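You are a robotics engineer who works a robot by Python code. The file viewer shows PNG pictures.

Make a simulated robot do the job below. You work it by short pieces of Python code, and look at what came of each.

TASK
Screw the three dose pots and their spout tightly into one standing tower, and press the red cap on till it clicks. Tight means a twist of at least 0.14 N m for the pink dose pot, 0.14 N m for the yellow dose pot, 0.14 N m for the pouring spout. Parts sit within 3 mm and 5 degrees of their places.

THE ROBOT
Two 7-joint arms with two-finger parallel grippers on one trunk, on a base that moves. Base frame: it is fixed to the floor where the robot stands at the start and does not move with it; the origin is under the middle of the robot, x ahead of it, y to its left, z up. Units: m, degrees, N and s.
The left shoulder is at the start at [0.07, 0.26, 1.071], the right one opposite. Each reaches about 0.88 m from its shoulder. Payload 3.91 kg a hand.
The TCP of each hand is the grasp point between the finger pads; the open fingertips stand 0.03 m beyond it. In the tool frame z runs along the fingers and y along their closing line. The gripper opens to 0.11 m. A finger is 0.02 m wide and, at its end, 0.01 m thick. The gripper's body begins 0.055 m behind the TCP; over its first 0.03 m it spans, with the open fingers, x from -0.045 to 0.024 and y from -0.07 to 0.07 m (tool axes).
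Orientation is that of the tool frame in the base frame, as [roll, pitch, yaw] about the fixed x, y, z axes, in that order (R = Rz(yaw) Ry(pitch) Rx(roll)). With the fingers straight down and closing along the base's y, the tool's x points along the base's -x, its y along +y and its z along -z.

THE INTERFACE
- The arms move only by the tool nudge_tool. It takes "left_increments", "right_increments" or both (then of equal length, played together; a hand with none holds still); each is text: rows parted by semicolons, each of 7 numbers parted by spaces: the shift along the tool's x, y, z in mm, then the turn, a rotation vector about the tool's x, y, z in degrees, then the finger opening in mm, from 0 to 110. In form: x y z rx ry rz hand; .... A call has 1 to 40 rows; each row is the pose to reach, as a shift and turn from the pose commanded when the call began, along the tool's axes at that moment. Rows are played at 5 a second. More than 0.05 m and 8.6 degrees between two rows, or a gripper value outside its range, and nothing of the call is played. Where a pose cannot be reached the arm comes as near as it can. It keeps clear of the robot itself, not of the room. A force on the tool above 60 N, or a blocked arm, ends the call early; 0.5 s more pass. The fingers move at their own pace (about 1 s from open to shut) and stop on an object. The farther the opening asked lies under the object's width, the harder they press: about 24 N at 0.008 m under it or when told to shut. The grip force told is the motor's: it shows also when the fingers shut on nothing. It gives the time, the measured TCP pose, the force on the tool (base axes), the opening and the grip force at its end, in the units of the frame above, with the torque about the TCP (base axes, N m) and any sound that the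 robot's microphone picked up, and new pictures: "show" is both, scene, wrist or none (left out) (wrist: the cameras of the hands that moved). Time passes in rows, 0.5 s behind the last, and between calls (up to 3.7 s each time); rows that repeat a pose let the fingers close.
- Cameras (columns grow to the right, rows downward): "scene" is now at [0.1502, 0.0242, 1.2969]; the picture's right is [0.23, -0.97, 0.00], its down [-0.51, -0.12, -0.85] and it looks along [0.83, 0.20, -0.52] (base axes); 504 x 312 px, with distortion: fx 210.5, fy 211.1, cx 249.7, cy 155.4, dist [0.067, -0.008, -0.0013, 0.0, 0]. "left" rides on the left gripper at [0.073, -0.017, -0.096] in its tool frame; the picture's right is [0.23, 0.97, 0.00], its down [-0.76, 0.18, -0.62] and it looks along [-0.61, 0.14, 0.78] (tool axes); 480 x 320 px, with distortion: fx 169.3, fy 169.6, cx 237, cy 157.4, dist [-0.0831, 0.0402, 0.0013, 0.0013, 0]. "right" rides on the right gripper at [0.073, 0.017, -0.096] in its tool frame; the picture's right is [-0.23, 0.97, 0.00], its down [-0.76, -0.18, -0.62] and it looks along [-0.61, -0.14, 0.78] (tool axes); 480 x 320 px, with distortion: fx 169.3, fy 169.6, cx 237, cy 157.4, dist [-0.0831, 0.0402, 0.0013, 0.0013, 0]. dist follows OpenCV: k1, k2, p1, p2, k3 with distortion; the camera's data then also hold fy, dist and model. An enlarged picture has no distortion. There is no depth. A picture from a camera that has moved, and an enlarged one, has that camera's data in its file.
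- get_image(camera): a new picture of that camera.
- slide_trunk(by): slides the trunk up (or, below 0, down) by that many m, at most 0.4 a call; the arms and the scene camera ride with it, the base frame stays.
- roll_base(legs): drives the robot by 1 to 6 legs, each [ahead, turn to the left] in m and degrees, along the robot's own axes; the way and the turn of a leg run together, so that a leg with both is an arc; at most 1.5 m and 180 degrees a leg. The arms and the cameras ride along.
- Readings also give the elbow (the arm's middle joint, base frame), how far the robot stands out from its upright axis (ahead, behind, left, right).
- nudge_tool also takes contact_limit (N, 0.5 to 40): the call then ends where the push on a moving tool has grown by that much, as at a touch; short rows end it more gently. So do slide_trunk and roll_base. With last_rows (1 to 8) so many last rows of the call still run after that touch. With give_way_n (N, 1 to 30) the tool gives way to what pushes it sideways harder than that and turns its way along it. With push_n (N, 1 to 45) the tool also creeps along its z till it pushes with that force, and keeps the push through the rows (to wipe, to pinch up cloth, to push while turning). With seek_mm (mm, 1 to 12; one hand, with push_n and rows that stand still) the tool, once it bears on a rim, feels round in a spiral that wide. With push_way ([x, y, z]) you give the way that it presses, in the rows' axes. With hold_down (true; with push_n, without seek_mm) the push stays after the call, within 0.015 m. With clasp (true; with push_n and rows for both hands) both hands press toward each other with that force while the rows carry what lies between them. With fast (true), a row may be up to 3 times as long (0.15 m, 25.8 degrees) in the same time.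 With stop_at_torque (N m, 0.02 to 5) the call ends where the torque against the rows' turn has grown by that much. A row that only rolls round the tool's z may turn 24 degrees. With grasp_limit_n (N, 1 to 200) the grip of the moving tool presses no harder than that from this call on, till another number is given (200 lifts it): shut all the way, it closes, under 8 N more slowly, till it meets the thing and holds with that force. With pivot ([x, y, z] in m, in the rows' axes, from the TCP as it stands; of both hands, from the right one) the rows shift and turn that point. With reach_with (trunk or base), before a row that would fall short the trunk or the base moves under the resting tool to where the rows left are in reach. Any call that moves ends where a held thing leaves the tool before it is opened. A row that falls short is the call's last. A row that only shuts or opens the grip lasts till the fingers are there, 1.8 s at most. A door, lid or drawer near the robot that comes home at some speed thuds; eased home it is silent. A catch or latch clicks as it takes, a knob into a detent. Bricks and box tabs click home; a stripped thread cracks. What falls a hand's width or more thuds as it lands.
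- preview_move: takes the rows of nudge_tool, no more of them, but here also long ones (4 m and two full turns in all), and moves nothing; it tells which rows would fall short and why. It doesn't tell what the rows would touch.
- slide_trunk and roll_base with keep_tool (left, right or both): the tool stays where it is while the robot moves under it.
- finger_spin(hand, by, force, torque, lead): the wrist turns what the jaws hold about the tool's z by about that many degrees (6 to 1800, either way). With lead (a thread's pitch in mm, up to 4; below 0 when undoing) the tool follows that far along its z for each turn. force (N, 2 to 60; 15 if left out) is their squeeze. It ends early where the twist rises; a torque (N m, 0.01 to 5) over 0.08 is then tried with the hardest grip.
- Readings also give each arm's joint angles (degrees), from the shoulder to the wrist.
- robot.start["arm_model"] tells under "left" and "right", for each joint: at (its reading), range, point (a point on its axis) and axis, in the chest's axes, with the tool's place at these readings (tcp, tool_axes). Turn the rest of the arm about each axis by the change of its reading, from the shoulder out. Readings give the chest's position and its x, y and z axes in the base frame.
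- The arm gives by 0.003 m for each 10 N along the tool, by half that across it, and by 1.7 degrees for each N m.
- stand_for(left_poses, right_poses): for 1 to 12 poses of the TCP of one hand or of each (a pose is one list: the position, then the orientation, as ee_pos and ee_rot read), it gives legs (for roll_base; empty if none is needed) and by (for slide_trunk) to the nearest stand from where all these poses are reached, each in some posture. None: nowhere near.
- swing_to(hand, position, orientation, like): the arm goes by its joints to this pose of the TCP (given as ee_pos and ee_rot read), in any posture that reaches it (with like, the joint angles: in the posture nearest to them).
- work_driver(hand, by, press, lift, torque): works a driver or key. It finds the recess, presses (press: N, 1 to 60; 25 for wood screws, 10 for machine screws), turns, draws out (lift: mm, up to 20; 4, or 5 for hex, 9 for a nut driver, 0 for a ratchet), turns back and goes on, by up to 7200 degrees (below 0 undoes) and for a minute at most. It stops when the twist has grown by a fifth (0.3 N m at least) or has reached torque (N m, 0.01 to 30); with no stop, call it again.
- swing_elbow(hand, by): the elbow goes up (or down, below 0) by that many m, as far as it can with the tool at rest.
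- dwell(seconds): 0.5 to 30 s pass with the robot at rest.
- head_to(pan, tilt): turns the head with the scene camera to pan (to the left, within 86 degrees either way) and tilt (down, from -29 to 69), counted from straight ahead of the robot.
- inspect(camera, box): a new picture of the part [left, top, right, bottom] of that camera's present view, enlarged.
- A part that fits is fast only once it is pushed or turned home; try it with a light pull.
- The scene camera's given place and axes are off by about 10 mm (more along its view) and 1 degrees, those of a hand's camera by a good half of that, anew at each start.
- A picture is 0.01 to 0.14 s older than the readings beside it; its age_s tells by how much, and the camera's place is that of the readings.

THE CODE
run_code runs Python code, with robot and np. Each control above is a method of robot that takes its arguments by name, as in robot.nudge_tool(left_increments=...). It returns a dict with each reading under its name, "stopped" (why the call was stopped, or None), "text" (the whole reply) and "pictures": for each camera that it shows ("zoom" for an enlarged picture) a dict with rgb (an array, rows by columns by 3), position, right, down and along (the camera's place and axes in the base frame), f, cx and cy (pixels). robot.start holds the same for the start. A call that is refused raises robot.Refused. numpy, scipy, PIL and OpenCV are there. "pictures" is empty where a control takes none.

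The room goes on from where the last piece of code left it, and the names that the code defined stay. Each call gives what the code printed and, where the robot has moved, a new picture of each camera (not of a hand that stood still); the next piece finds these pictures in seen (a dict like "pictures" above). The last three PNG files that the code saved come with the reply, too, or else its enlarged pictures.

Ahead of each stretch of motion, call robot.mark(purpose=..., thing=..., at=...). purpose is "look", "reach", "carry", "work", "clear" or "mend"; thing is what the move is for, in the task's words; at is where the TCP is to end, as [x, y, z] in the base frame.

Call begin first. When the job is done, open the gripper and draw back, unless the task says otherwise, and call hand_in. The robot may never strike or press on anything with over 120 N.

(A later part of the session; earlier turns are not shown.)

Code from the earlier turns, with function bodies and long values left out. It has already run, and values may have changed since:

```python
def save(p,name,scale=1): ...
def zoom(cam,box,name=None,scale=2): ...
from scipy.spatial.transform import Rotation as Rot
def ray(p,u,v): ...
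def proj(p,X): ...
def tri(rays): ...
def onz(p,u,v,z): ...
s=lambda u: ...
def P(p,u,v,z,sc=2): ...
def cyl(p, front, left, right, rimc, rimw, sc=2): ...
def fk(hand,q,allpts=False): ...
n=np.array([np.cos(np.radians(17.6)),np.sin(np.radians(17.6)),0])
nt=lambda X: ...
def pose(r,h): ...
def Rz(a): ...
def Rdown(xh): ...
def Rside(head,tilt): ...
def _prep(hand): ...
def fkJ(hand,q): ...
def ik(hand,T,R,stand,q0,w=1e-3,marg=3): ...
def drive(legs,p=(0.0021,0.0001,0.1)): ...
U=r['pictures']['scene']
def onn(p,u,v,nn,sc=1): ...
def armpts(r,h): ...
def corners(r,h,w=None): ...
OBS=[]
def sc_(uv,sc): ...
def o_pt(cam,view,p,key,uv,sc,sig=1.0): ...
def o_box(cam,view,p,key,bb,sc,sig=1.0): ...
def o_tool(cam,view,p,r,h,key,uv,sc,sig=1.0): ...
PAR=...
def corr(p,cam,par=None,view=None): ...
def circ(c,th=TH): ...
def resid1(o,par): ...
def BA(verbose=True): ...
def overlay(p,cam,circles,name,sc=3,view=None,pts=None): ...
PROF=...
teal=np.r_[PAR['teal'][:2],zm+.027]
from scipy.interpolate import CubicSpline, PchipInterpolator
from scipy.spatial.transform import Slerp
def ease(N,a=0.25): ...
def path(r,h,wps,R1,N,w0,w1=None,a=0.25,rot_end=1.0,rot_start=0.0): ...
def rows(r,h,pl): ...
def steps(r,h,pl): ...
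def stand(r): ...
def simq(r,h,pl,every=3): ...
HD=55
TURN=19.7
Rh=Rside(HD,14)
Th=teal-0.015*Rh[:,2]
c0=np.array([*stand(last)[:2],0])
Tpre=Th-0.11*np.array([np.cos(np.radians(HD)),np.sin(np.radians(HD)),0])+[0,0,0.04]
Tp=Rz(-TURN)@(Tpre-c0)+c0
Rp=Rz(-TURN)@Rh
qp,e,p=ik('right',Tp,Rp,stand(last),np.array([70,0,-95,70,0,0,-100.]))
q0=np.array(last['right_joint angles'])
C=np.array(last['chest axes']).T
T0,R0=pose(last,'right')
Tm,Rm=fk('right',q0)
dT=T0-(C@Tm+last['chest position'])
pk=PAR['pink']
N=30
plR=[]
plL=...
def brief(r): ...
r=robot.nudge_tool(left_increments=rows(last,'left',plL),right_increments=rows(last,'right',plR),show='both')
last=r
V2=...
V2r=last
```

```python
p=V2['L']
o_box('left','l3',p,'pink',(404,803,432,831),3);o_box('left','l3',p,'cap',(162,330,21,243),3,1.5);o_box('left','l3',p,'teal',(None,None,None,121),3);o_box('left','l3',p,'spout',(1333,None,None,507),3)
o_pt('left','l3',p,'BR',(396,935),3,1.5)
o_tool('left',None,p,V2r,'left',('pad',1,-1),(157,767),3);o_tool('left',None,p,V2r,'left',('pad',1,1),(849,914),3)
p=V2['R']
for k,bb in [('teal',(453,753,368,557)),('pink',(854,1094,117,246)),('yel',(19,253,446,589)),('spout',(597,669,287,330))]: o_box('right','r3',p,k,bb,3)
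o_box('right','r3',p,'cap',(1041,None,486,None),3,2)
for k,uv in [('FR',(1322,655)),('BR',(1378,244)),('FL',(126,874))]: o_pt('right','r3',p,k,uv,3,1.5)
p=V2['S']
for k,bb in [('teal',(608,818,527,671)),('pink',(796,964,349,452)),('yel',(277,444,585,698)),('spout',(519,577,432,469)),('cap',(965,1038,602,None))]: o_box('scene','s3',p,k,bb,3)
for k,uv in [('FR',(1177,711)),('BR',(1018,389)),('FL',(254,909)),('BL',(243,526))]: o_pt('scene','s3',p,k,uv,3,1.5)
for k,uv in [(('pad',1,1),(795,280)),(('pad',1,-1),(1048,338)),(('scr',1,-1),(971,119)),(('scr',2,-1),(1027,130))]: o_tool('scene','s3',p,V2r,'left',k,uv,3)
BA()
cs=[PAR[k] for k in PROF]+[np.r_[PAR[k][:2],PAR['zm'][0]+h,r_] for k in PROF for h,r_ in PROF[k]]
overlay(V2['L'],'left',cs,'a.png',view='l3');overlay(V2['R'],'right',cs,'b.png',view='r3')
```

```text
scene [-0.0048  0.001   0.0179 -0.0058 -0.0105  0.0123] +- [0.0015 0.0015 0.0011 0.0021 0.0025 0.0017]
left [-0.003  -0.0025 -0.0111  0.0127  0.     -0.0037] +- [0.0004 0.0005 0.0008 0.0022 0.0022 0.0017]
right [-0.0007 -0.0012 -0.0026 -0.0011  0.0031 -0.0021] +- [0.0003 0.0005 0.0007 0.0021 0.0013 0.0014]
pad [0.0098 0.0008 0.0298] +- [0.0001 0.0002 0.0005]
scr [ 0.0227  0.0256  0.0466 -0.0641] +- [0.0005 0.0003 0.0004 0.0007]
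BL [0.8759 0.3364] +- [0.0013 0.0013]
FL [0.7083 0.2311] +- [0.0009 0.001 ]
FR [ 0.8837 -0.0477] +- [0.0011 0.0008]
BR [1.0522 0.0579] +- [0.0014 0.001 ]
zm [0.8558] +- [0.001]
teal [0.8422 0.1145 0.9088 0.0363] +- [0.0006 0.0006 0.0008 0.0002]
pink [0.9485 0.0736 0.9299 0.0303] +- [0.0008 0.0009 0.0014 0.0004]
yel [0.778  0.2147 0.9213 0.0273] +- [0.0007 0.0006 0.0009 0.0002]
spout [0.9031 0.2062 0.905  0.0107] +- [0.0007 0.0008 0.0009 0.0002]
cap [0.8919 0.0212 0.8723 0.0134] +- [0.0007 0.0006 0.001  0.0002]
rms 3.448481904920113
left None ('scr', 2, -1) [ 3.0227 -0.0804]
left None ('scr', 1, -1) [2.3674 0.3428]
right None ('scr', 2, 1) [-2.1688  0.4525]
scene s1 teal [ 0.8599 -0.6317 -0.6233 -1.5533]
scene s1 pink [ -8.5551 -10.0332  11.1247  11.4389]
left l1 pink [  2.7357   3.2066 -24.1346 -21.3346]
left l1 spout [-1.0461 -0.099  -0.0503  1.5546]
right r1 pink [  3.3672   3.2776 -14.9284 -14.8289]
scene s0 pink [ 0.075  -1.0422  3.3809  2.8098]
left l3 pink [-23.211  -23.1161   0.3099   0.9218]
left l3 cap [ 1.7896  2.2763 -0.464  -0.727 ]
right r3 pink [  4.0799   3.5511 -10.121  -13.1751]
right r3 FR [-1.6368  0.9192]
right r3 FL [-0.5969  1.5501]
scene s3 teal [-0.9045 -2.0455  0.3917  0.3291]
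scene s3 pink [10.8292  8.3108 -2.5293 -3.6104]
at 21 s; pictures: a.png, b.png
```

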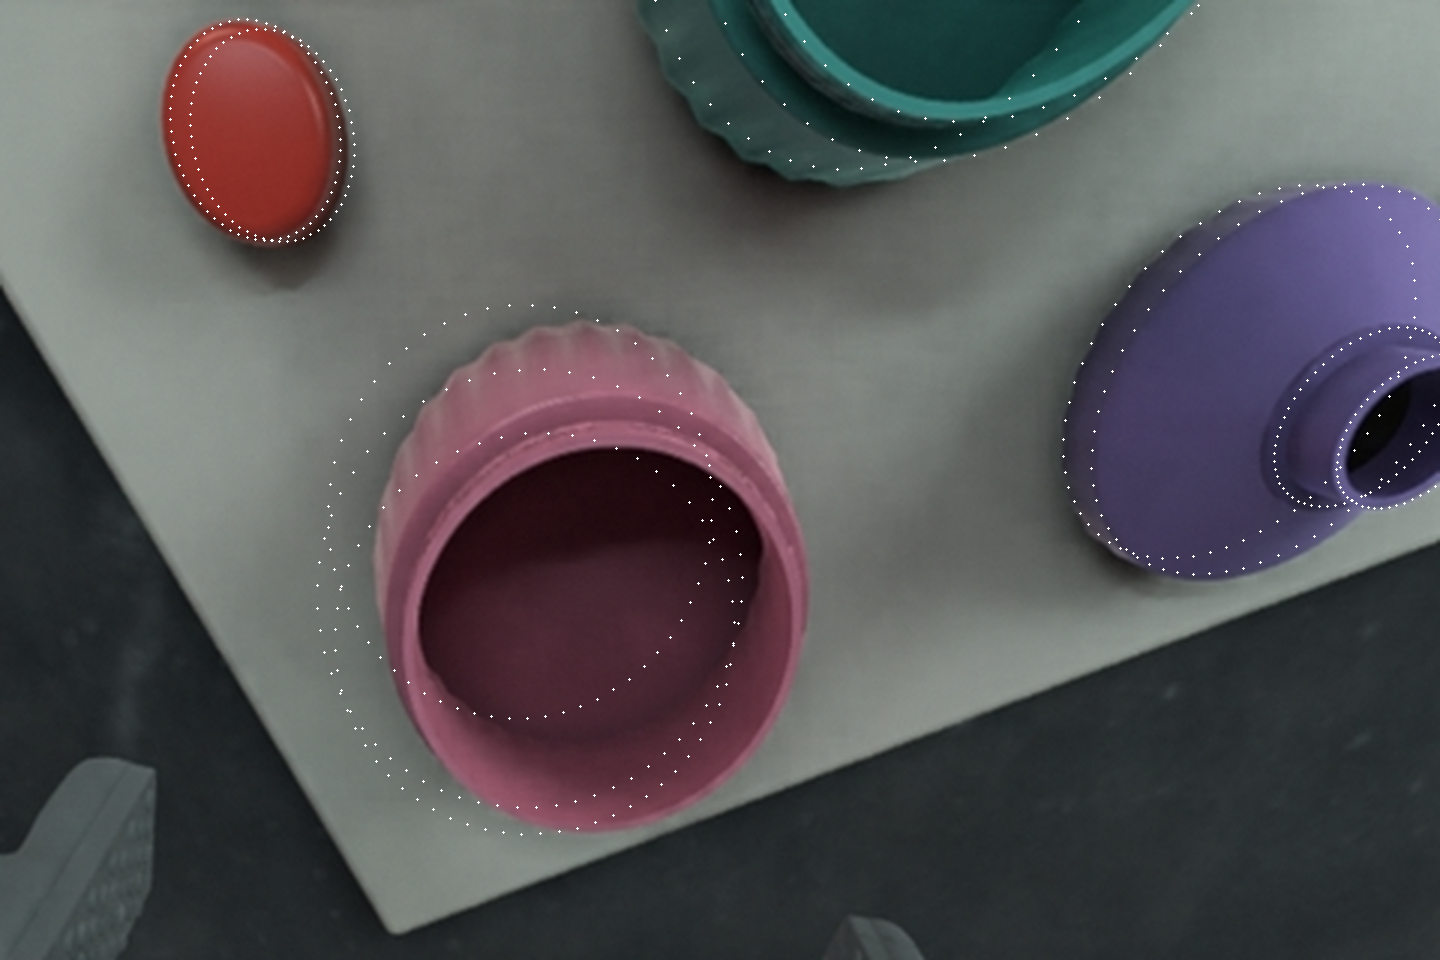

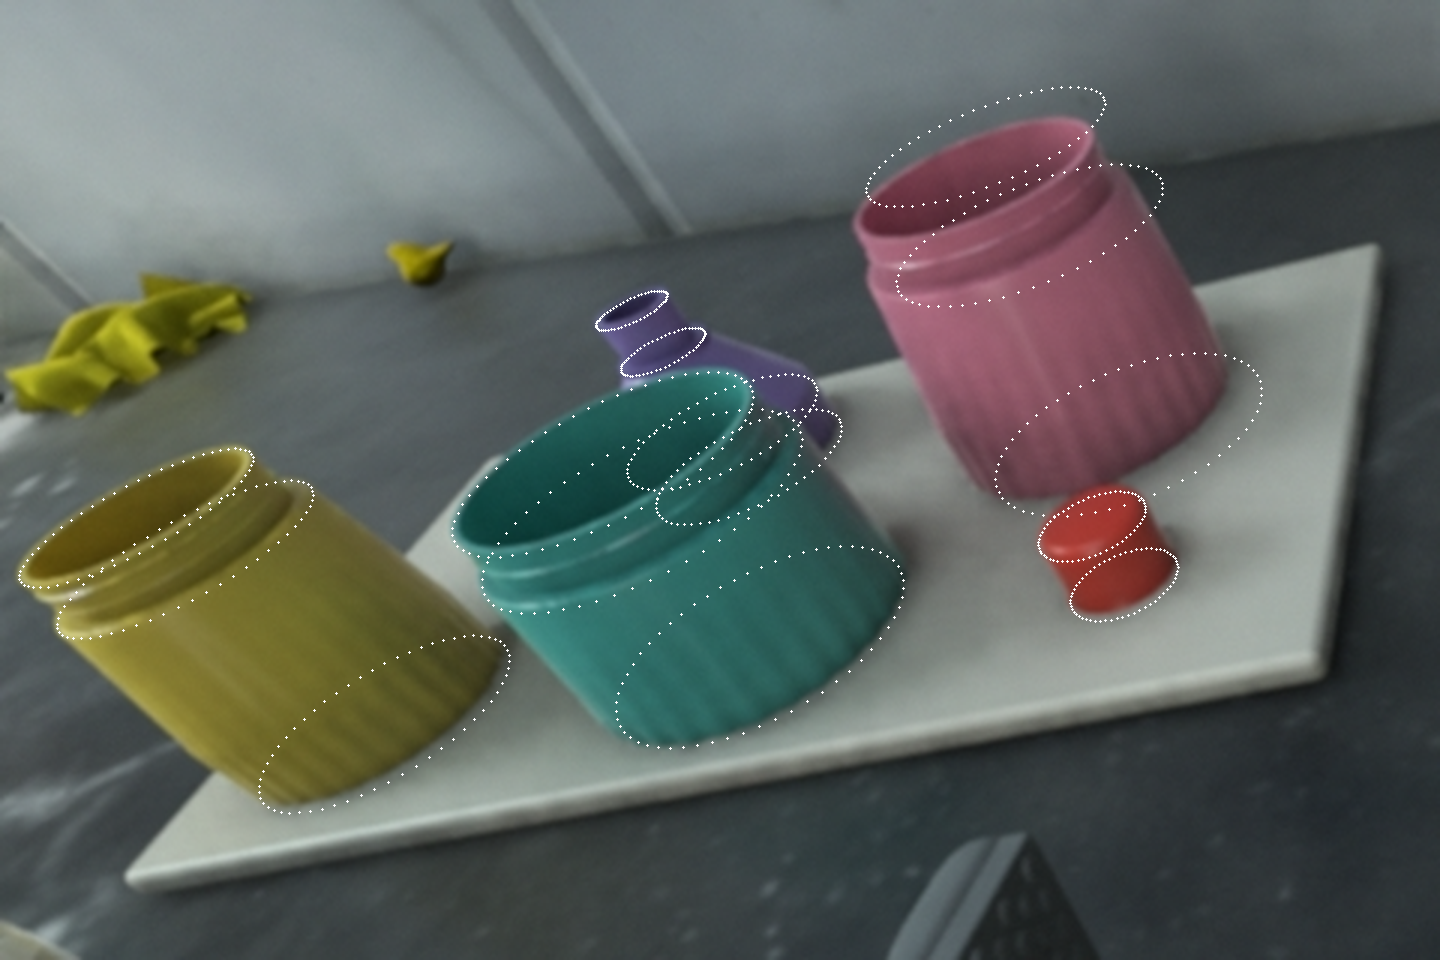

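```python
for i,o in enumerate(OBS):
    if o[3]=='box' and o[4]=='pink' and o[1] in ('l3','r3','s3'): OBS[i]=o[:4]+('pink2',)+o[5:]
PAR['pink2']=np.array([.94,.08,.922,.0317]);PAR['pink']=np.array([.9754,.0733,.923,.0317])
BA()
PROF['pink2']=PROF.pop('pink')
cs=[PAR[k] for k in PROF]+[np.r_[PAR[k][:2],PAR['zm'][0]+h,r_] for k in PROF for h,r_ in PROF[k]]
overlay(zoom('left',[165,0,385,150]),'left',cs,'a.png',view='l3');overlay(V2['R'],'right',cs,'b.png',view='r3')
```

```text
scene [-0.0073  0.0021  0.0181 -0.0036 -0.0058  0.0112] +- [0.0015 0.0014 0.0011 0.002  0.0023 0.0016]
left [-0.0023 -0.0028 -0.0108  0.0112 -0.0038 -0.0044] +- [0.0004 0.0005 0.0008 0.0022 0.0021 0.0017]
right [-0.0006 -0.0012 -0.0021 -0.0009  0.0019 -0.    ] +- [0.0003 0.0005 0.0007 0.002  0.0013 0.0014]
pad [0.0098 0.0006 0.0298] +- [0.0001 0.0002 0.0005]
scr [ 0.023   0.0254  0.0463 -0.064 ] +- [0.0005 0.0003 0.0004 0.0007]
BL [0.8769 0.3343] +- [0.0013 0.0012]
FL [0.7089 0.2299] +- [0.0009 0.0009]
FR [ 0.8839 -0.0489] +- [0.001  0.0008]
BR [1.0518 0.0569] +- [0.0013 0.0009]
zm [0.8565] +- [0.0009]
teal [0.8426 0.1131 0.9096 0.0363] +- [0.0006 0.0005 0.0008 0.0002]
pink [0.9767 0.0732 0.9225 0.0317] +- [0.0012 0.0007 0.0012 0.0003]
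yel [0.7784 0.2135 0.9219 0.0272] +- [0.0007 0.0006 0.0008 0.0002]
spout [0.9033 0.2044 0.906  0.0106] +- [0.0007 0.0007 0.0009 0.0002]
cap [0.8923 0.0203 0.8732 0.0134] +- [0.0007 0.0005 0.001  0.0002]
pink2 [0.9492 0.0855 0.9218 0.0317] +- [0.0007 0.0005 0.0009 0.0002]
rms 0.5250539718021618
left None ('scr', 2, -1) [ 2.6685 -0.1897]
left None ('scr', 1, -1) [1.8705 0.272 ]
right None ('scr', 2, 1) [-1.8965  0.2307]
left l1 teal [-0.4009 -0.1407 -1.8339  0.0891]
right r3 FL [-0.344   1.7568]
at 21 s; pictures: a.png, b.png
```

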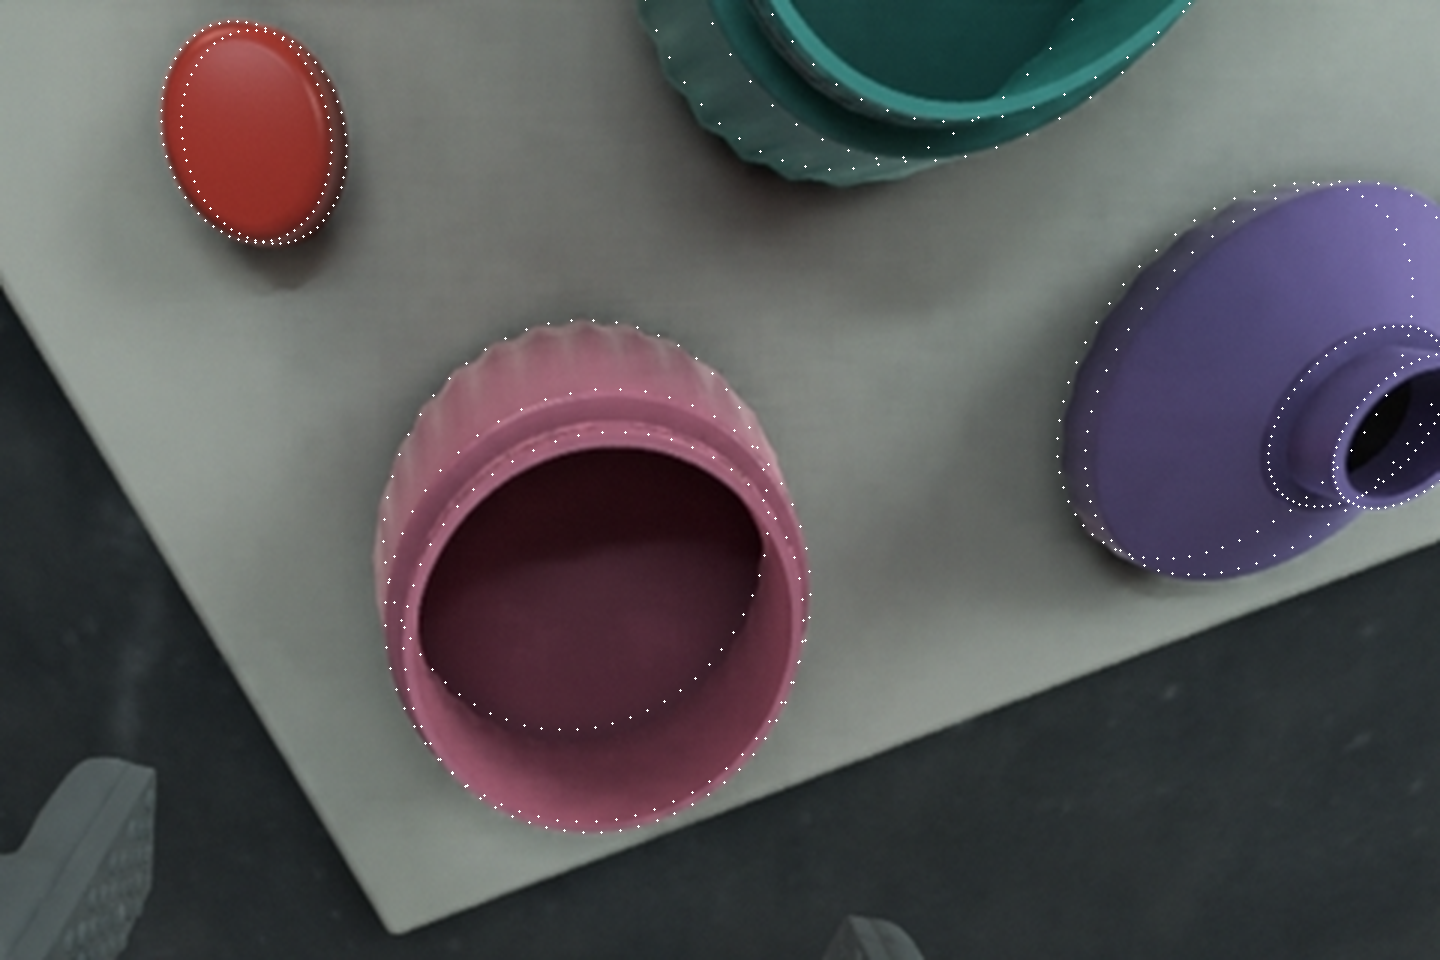

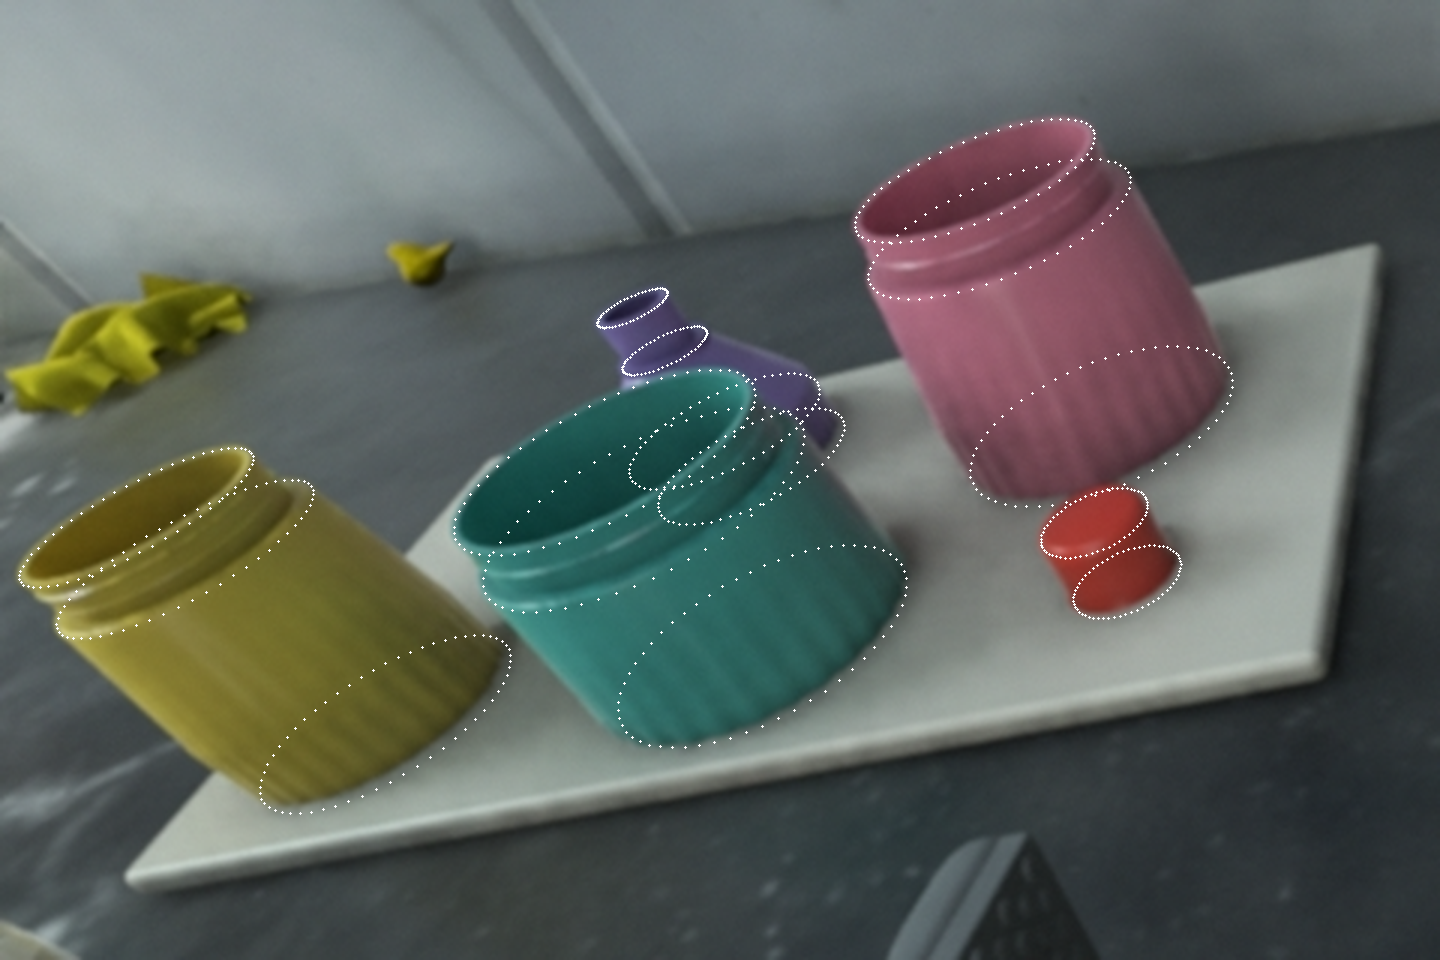

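```python
zm=0.8575;pk=PAR['pink2']
G=np.array([pk[0],pk[1],zm+0.067])
robot.mark(purpose="reach",thing="pink dose pot",at=G.tolist())
plL=path(last,'left',[G+[0.004,-0.002,0.035],G],Rdown(175),9,100,94,a=0.35)
r=robot.nudge_tool(left_increments=rows(last,'left',plL));last=r;brief(r)
p=zoom('left',[150,70,340,215]);overlay(p,'left',cs,'a.png')
```

```text
t: 23.4
left_ee_pos: [0.9496, 0.0856, 0.9234]
left_ee_rot: [-179.7, 0.1, 175.2]
left_wrist_force: [-0.3, 0.6, -0.7]
left_ft_torque: [-0.03, -0.01, 0.02]
left_gripper_width: 0.0952
left_grasp_force: 0.0
left_joint angles: [105.9, 48.3, -128.2, 74.8, -66.9, 17.0, 136.5]
left_elbow: [0.7523, 0.2057, 1.2699]
right_ee_pos: [0.7903, -0.1817, 0.929]
right_ee_rot: [-179.9, -76.3, 35.1]
right_wrist_force: [1.1, -0.2, 0.0]
right_ft_torque: [0.03, 0.02, -0.03]
right_gripper_width: 0.1102
right_grasp_force: 0.1
right_joint angles: [53.1, 6.8, -85.1, 92.2, 1.6, -27.5, -124.3]
right_elbow: [0.4552, -0.5398, 0.9841]
left joints allow a turn about the tool's z of: [310.0, -40.0]
robot x, y, heading: [0.2305, -0.1333, -24.7]
chest position: [0.2285, -0.1315, 1.2098]
stops so far: 1
at 23 s; pictures: scene, left, a.png
```

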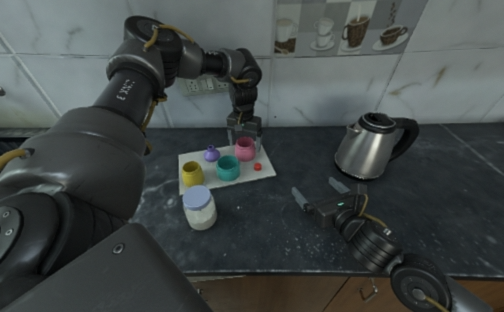

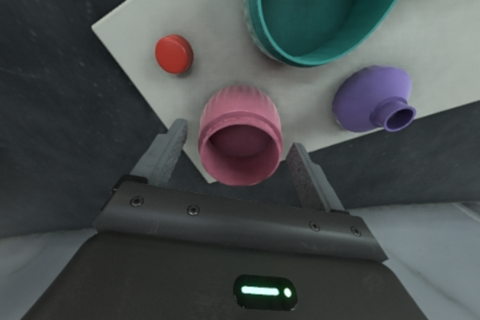

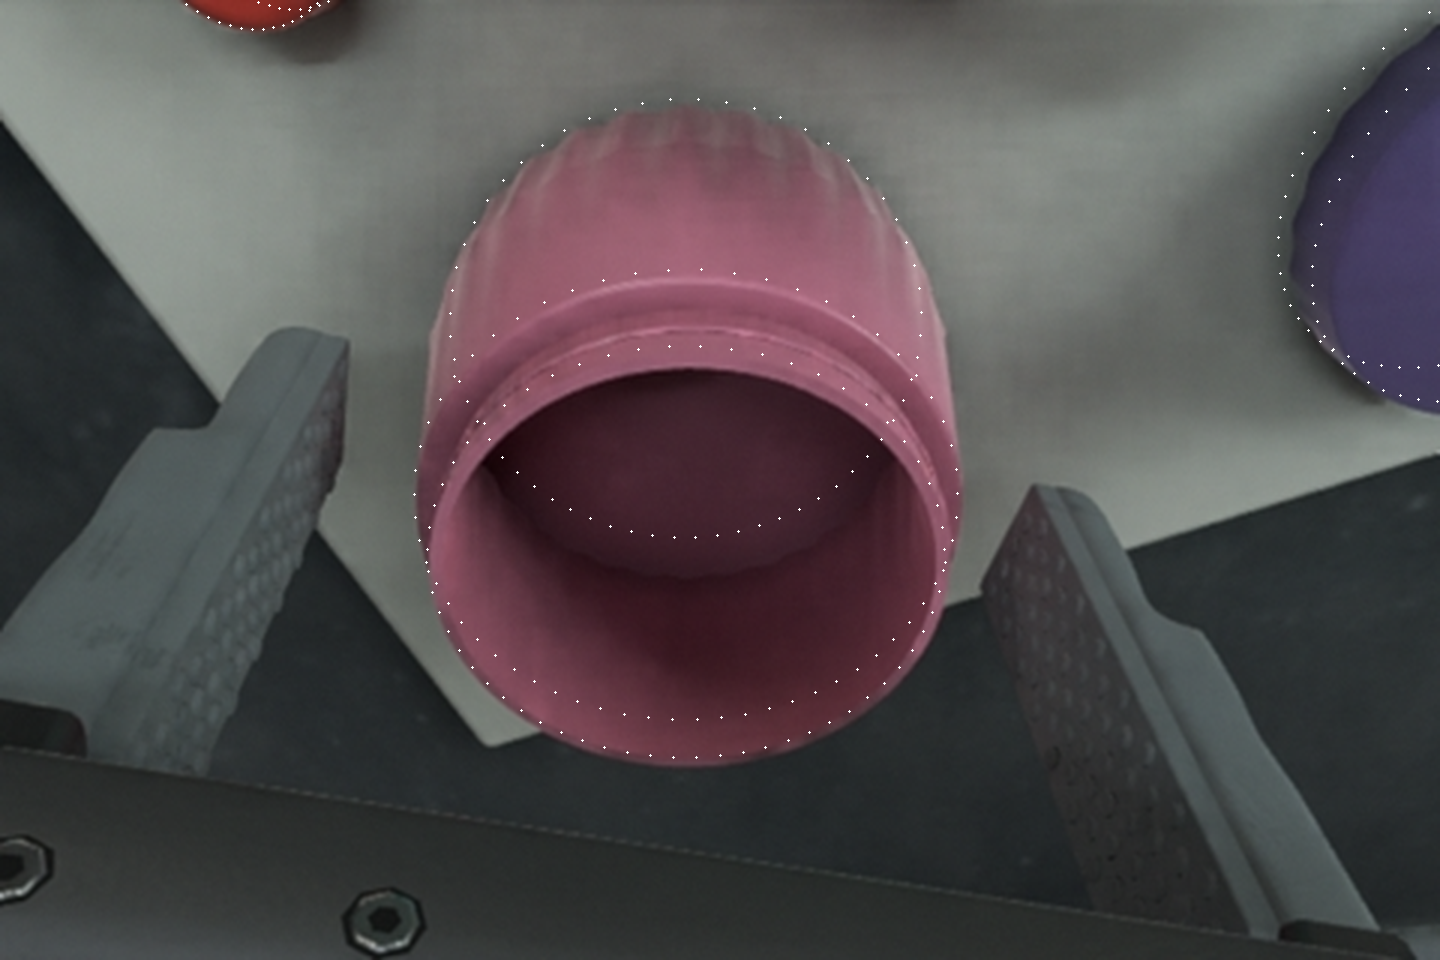

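```python
V3={'L':p};V3r=last
r=robot.nudge_tool(left_increments='0 0 0 0 0 0 55',grasp_limit_n=14);last=r
print(r['left_gripper_width'],r['left_grasp_force'],r['left_wrist_force'],r['stopped'])
if 0.068<r['left_gripper_width']<0.08 and r['left_grasp_force']>6:
    tl=PAR['teal'];H=np.array([tl[0],tl[1],0.997])
    robot.mark(purpose="carry",thing="pink dose pot",at=H.tolist())
    plL=path(last,'left',[G+[-0.002,0,0.045],G+[-0.03,0.008,0.074],H],Rdown(175),11,55,55,a=0.35)
    r=robot.nudge_tool(left_increments=rows(last,'left',plL));last=r;brief(r)
    p=zoom('left',[150,70,340,215],'a.png',3)
```

```text
0.0721 13.1 [-0.8, -0.7, 0.2] None
t: 27.5
left_ee_pos: [0.8422, 0.1134, 0.9969]
left_ee_rot: [179.9, 0.1, 175.3]
left_wrist_force: [-0.2, 0.0, -0.8]
left_ft_torque: [0.02, -0.01, 0.06]
left_gripper_width: 0.072
left_grasp_force: 13.3
left_joint angles: [123.6, 62.4, -128.5, 106.7, -78.1, 11.9, 150.4]
left_elbow: [0.6949, 0.2978, 1.303]
right_ee_pos: [0.7903, -0.1816, 0.9285]
right_ee_rot: [-179.9, -76.3, 35.1]
right_wrist_force: [0.9, -0.2, 0.0]
right_ft_torque: [0.03, 0.03, 0.03]
right_gripper_width: 0.1102
right_grasp_force: 0.0
right_joint angles: [53.1, 6.8, -85.1, 92.1, 1.6, -27.5, -124.3]
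right_elbow: [0.4532, -0.5381, 0.9833]
left joints allow a turn about the tool's z of: [320.0, -20.0]
robot x, y, heading: [0.2305, -0.1333, -24.7]
chest position: [0.2286, -0.1315, 1.2098]
stops so far: 1
at 28 s; pictures: scene, left, a.png
```

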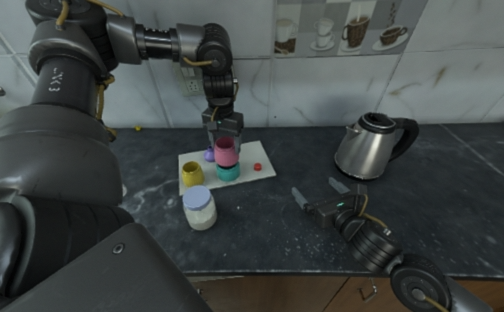

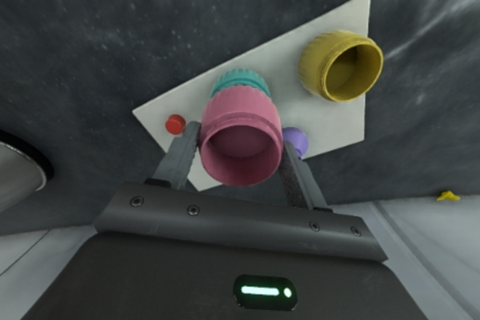

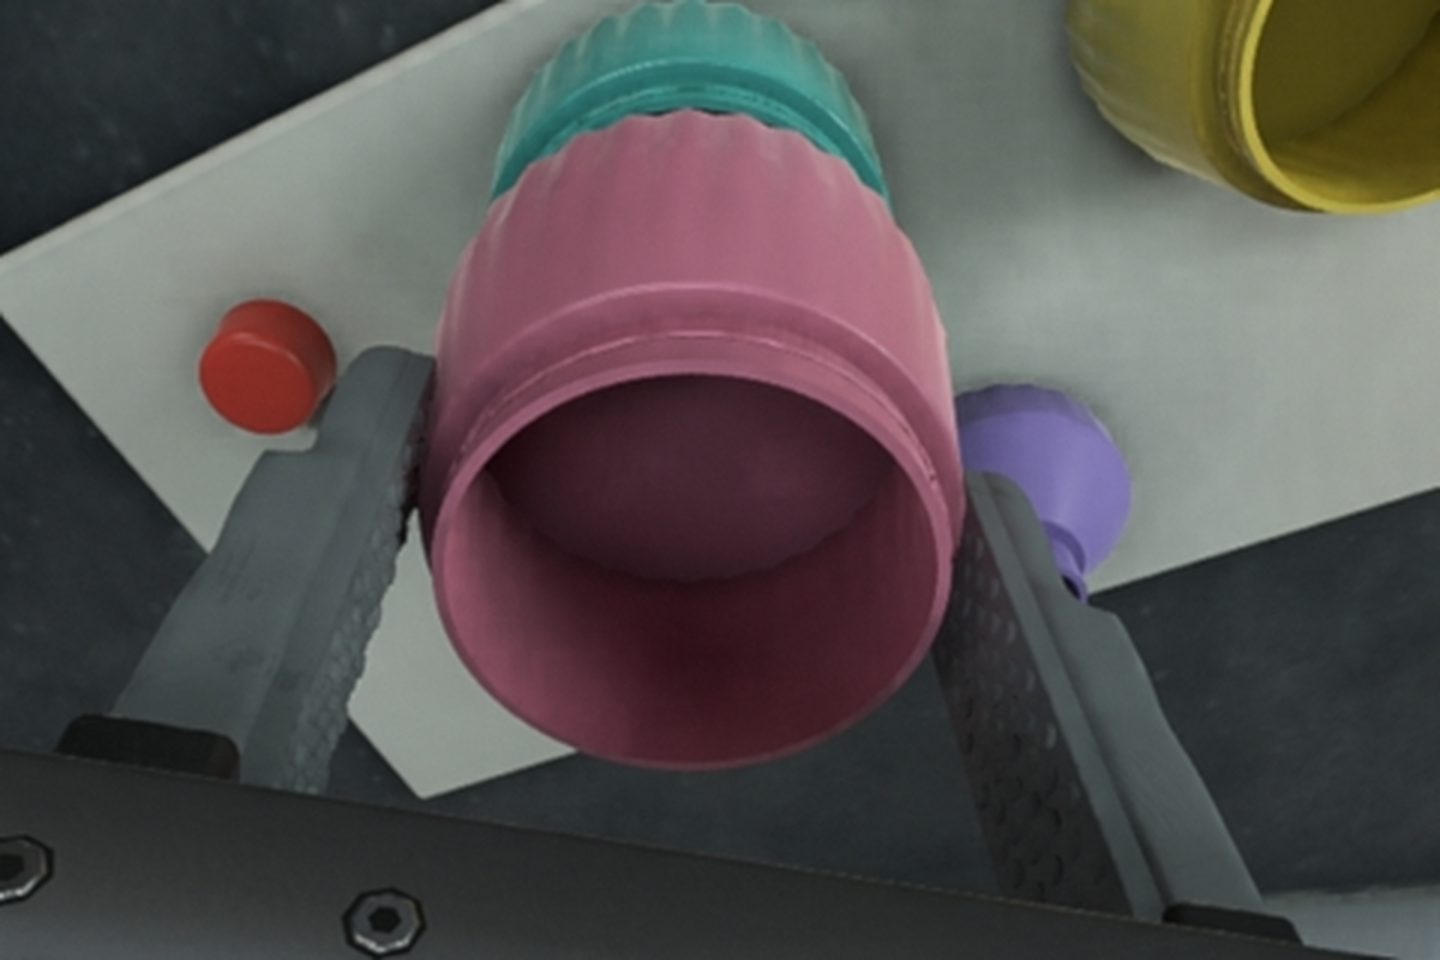

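```python
V4={'L':p,'Ly':zoom('left',[285,20,395,110])};V4r=last
robot.mark(purpose="reach",thing="teal dose pot",at=[float(x) for x in Tpre])
r=robot.roll_base(legs=[[0,19.5]],keep_tool='left');last=r;brief(r)
V5={'R':zoom('right',[130,0,350,150])};V5r=last
overlay(V5['R'],'right',cs,'a.png')
```

```text
t: 31.5
left_ee_pos: [0.8451, 0.1111, 0.9964]
left_ee_rot: [179.8, -0.2, 174.5]
left_wrist_force: [0.1, 0.7, 0.0]
left_ft_torque: [0.0, 0.03, -0.03]
left_gripper_width: 0.072
left_grasp_force: 13.4
left_joint angles: [111.4, 30.2, -121.7, 85.2, -71.2, 20.1, 143.1]
left_elbow: [0.6615, 0.2564, 1.32]
right_ee_pos: [0.7747, 0.0058, 0.9299]
right_ee_rot: [-179.4, -76.2, 54.2]
right_wrist_force: [0.2, -0.4, -0.5]
right_ft_torque: [-0.03, -0.01, 0.01]
right_gripper_width: 0.1102
right_grasp_force: 0.0
right_joint angles: [53.1, 6.8, -85.1, 92.0, 1.4, -27.1, -124.2]
right_elbow: [0.5732, -0.4398, 0.9857]
robot x, y, heading: [0.2269, -0.1331, -5.6]
chest position: [0.2285, -0.1318, 1.2101]
stops so far: 1
at 31 s; pictures: scene, right, a.png
```

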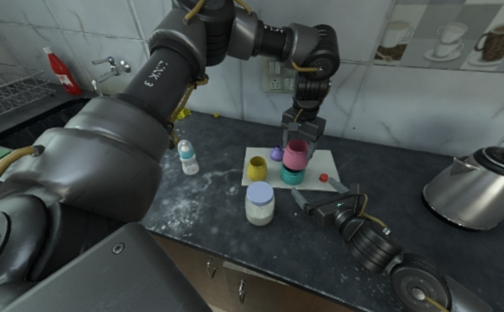

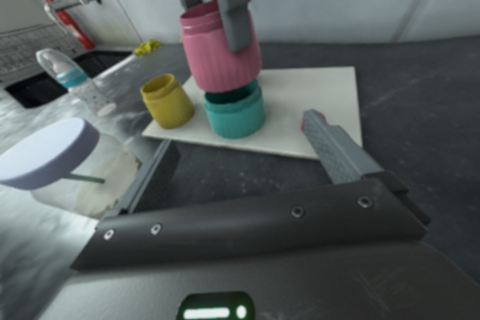

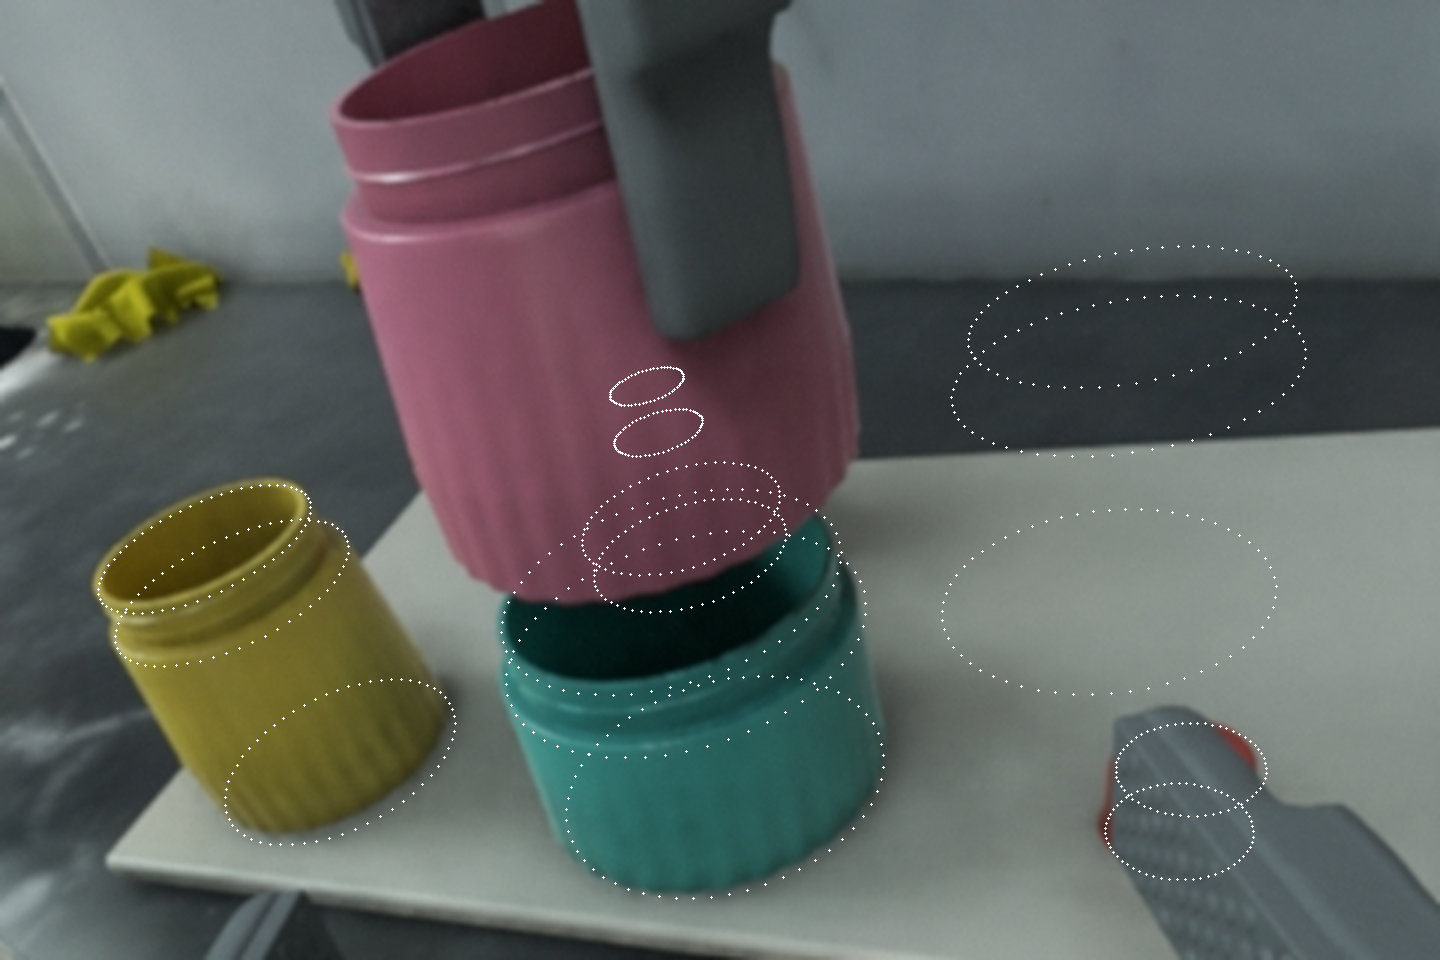

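```python
tl=PAR['teal'];Rh=Rside(55,17);Th=np.array([tl[0],tl[1],zm+0.027])-0.015*Rh[:,2]
plR=path(last,'right',[Th-0.05*Rh[:,2],Th],Rh,10,110,106,a=0.35,rot_end=0.6)
simq(last,'right',plR)
pv=robot.preview_move(right_increments=rows(last,'right',plR))['text'];print(pv)
if 'every row' in pv:
    robot.mark(purpose="reach",thing="teal dose pot",at=Th.tolist())
    r=robot.nudge_tool(right_increments=rows(last,'right',plR));last=r;brief(r)
    V6={'R':zoom('right',[120,30,360,200]),'S':zoom('scene',[240,135,345,215],'b.png',3)};V6r=last
    cs=[PAR['teal']]+[np.r_[tl[:2],zm+h,r_] for h,r_ in PROF['teal']]
    overlay(V6['R'],'right',cs,'a.png')
```

```text
0 [0.776 0.008 0.929] [  53.    6.  -85.   91.    1.  -27. -124.] 0.0 elb [ 0.58 -0.44  0.99] j5 n,z 0.555 0.972
3 [0.793 0.039 0.913] [  54.    1.  -85.   82.   -1.  -24. -123.] 0.0 elb [ 0.58 -0.4   0.99] j5 n,z 0.581 0.967
6 [0.821 0.083 0.895] [  55.   -8.  -85.   66.   -2.  -18. -123.] 0.0 elb [ 0.58 -0.34  1.  ] j5 n,z 0.616 0.96
9 [0.834 0.101 0.889] [  55.  -13.  -85.   57.   -2.  -14. -123.] 0.0 elb [ 0.58 -0.31  1.01] j5 n,z 0.631 0.957
every row is in reach
t: 33.8
left_ee_pos: [0.8451, 0.1115, 0.9962]
left_ee_rot: [179.8, -0.2, 174.5]
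left_wrist_force: [-0.1, -0.2, -0.7]
left_ft_torque: [0.0, -0.02, -0.01]
left_gripper_width: 0.072
left_grasp_force: 12.8
left_joint angles: [111.4, 30.2, -121.7, 85.2, -71.2, 20.1, 143.1]
left_elbow: [0.6615, 0.2564, 1.32]
right_ee_pos: [0.8339, 0.1009, 0.8888]
right_ee_rot: [179.6, -73.2, 55.3]
right_wrist_force: [0.1, 0.2, -0.1]
right_ft_torque: [-0.01, 0.01, 0.01]
right_gripper_width: 0.1071
right_grasp_force: 0.1
right_joint angles: [55.2, -12.5, -85.6, 57.6, -1.2, -13.7, -122.8]
right_elbow: [0.5812, -0.3143, 1.0043]
right joints allow a turn about the tool's z of: [60.0, -110.0]
robot x, y, heading: [0.2269, -0.1331, -5.6]
chest position: [0.2285, -0.1313, 1.2101]
stops so far: 1
at 34 s; pictures: scene, right, b.png, a.png
```

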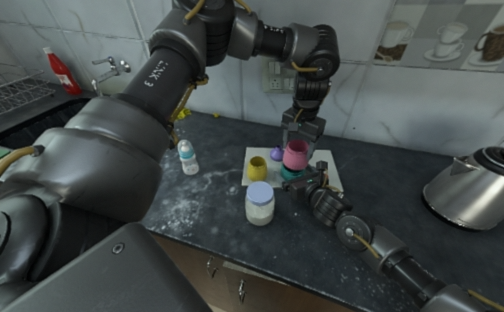

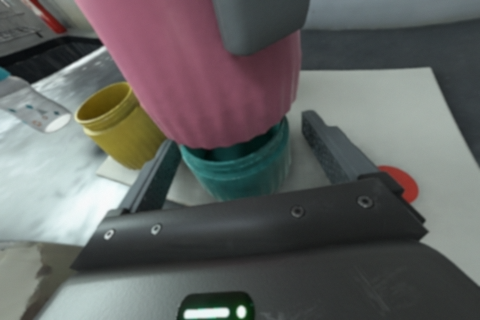

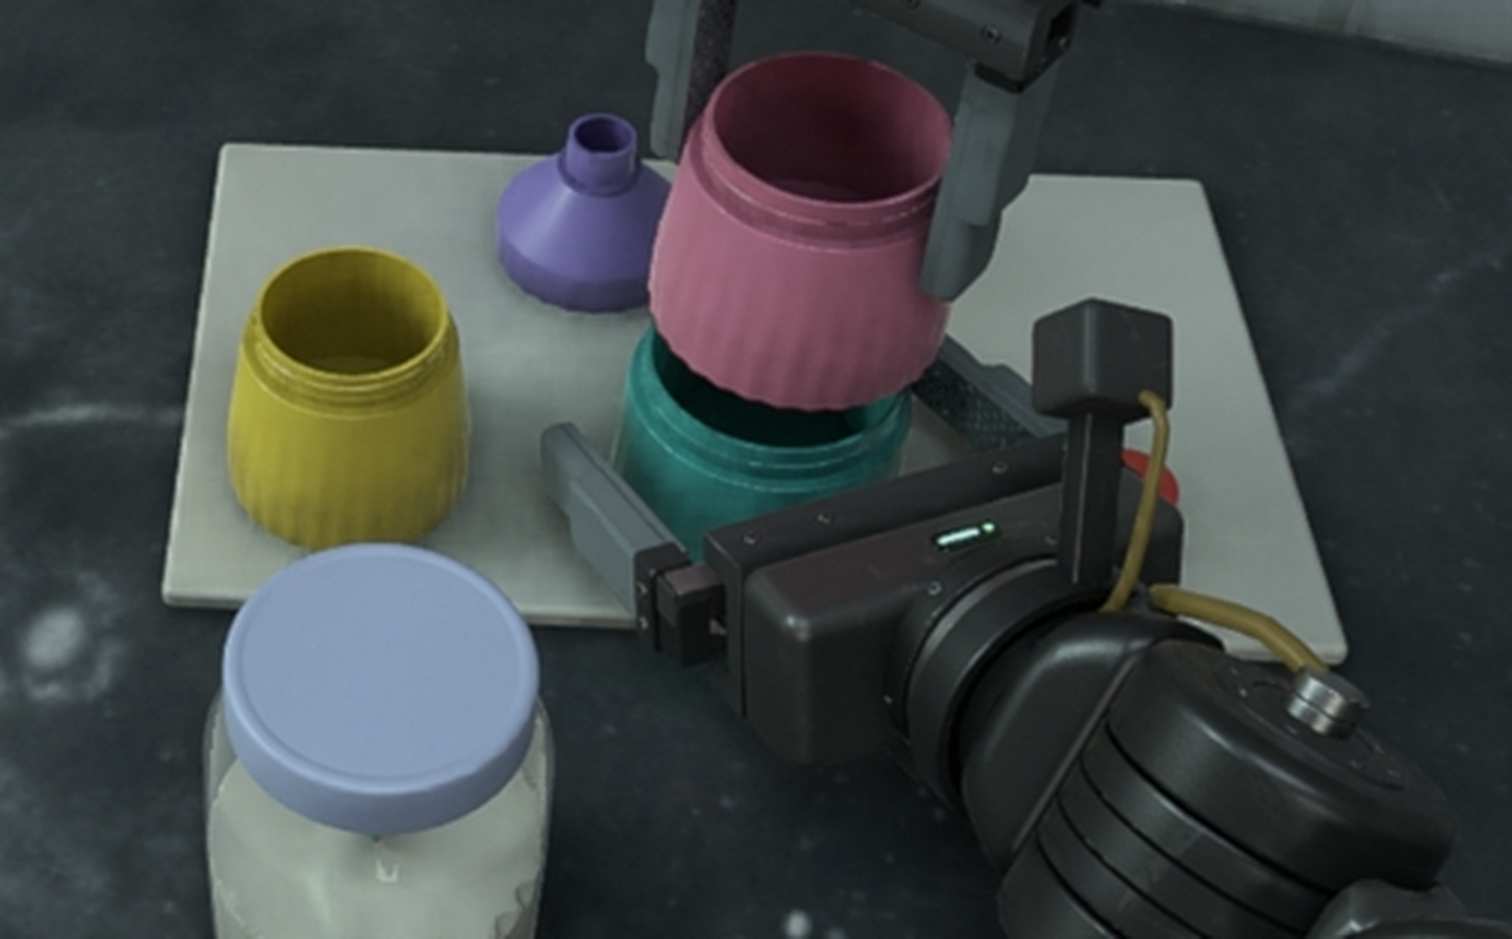

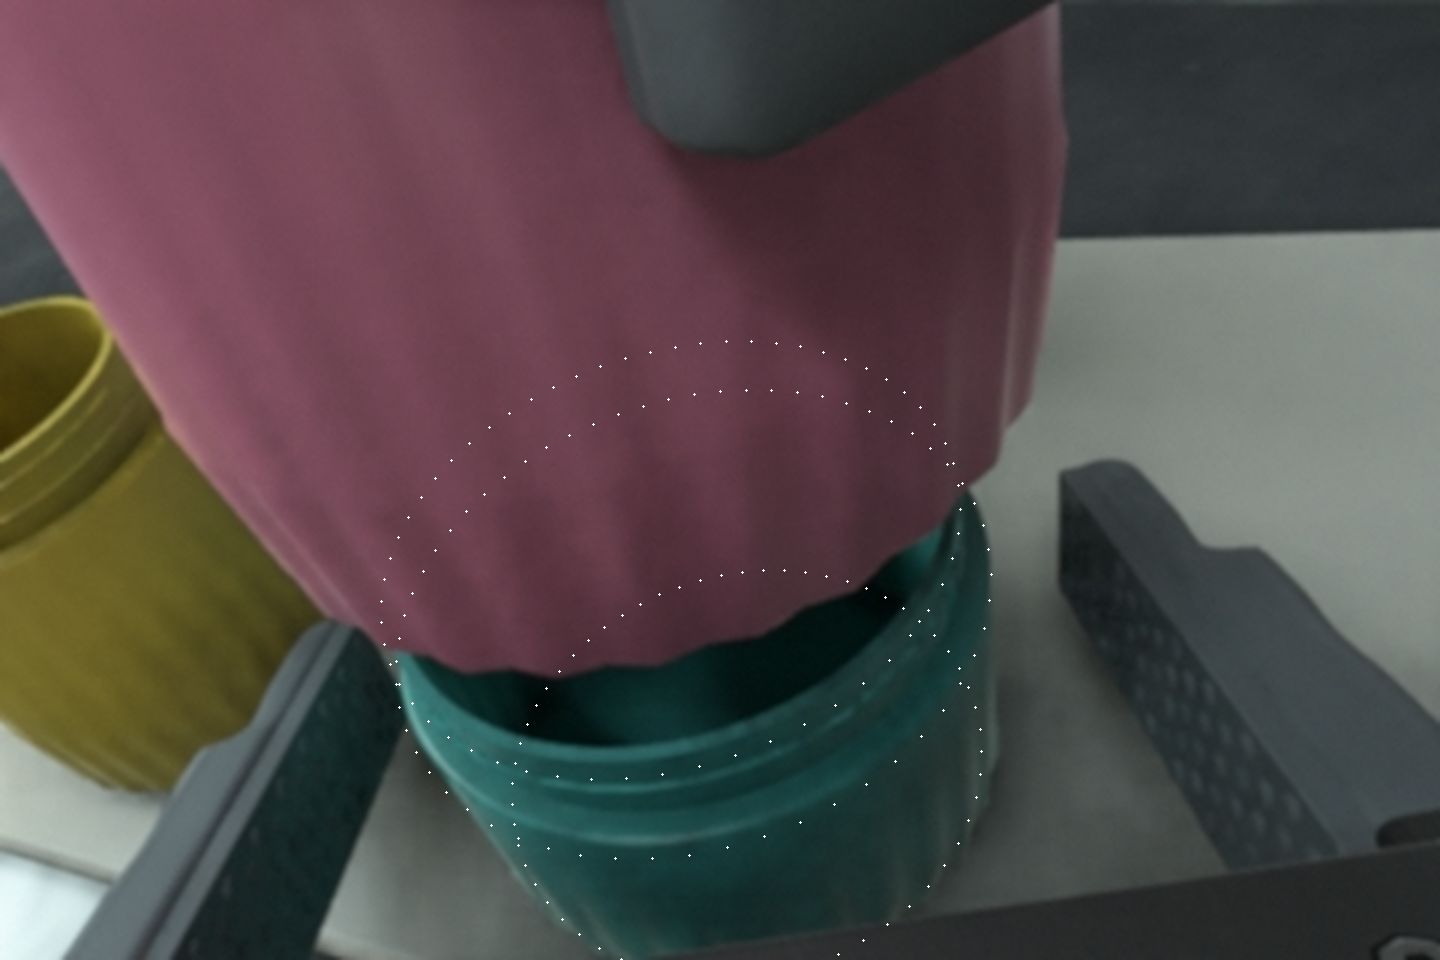

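```python
r=robot.nudge_tool(right_increments='0 0 0 0 0 0 65',grasp_limit_n=22);last=r;brief(r)
V7={'R':zoom('right',[150,70,320,200]),'S':zoom('scene',[260,138,328,188]),'L':zoom('left',[170,60,320,195])};V7r=last
T,R=pose(last,'left')
PB=[(0,.040),(.054,.0353),(.0645,.0317)]
cs=[PAR['teal']]+[np.r_[tl[:2],zm+h,r_] for h,r_ in [(0,.0415),(.041,.040)]]+[np.r_[T[:2],T[2]-0.066+h,r_] for h,r_ in PB]
overlay(V7['R'],'right',cs,'a.png');overlay(V7['S'],'scene',cs,'b.png');overlay(V7['L'],'left',cs,'c.png')
```

```text
t: 34.7
left_ee_pos: [0.845, 0.1113, 0.9964]
left_ee_rot: [179.8, -0.1, 174.5]
left_wrist_force: [0.0, -0.6, 0.0]
left_mean force: [0.09, -0.07, -0.47]
left_ft_torque: [0.04, -0.04, 0.02]
left_gripper_width: 0.072
left_grasp_force: 13.1
left_joint angles: [111.4, 30.2, -121.7, 85.2, -71.2, 20.1, 143.1]
left_elbow: [0.6615, 0.2564, 1.32]
right_ee_pos: [0.8342, 0.1011, 0.8886]
right_ee_rot: [179.6, -73.2, 55.3]
right_wrist_force: [-0.4, -1.0, 0.7]
right_mean force: [-0.06, -0.11, 0.25]
right_ft_torque: [0.01, -0.02, 0.03]
right_gripper_width: 0.0812
right_grasp_force: 24.0
right_joint angles: [55.2, -12.6, -85.6, 57.4, -1.2, -13.6, -122.8]
right_elbow: [0.5846, -0.3145, 1.0058]
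right joints allow a turn about the tool's z of: [60.0, -110.0]
robot x, y, heading: [0.2269, -0.1331, -5.6]
chest position: [0.2284, -0.1316, 1.2101]
stops so far: 1
at 35 s; pictures: scene, right, a.png, b.png, c.png
```

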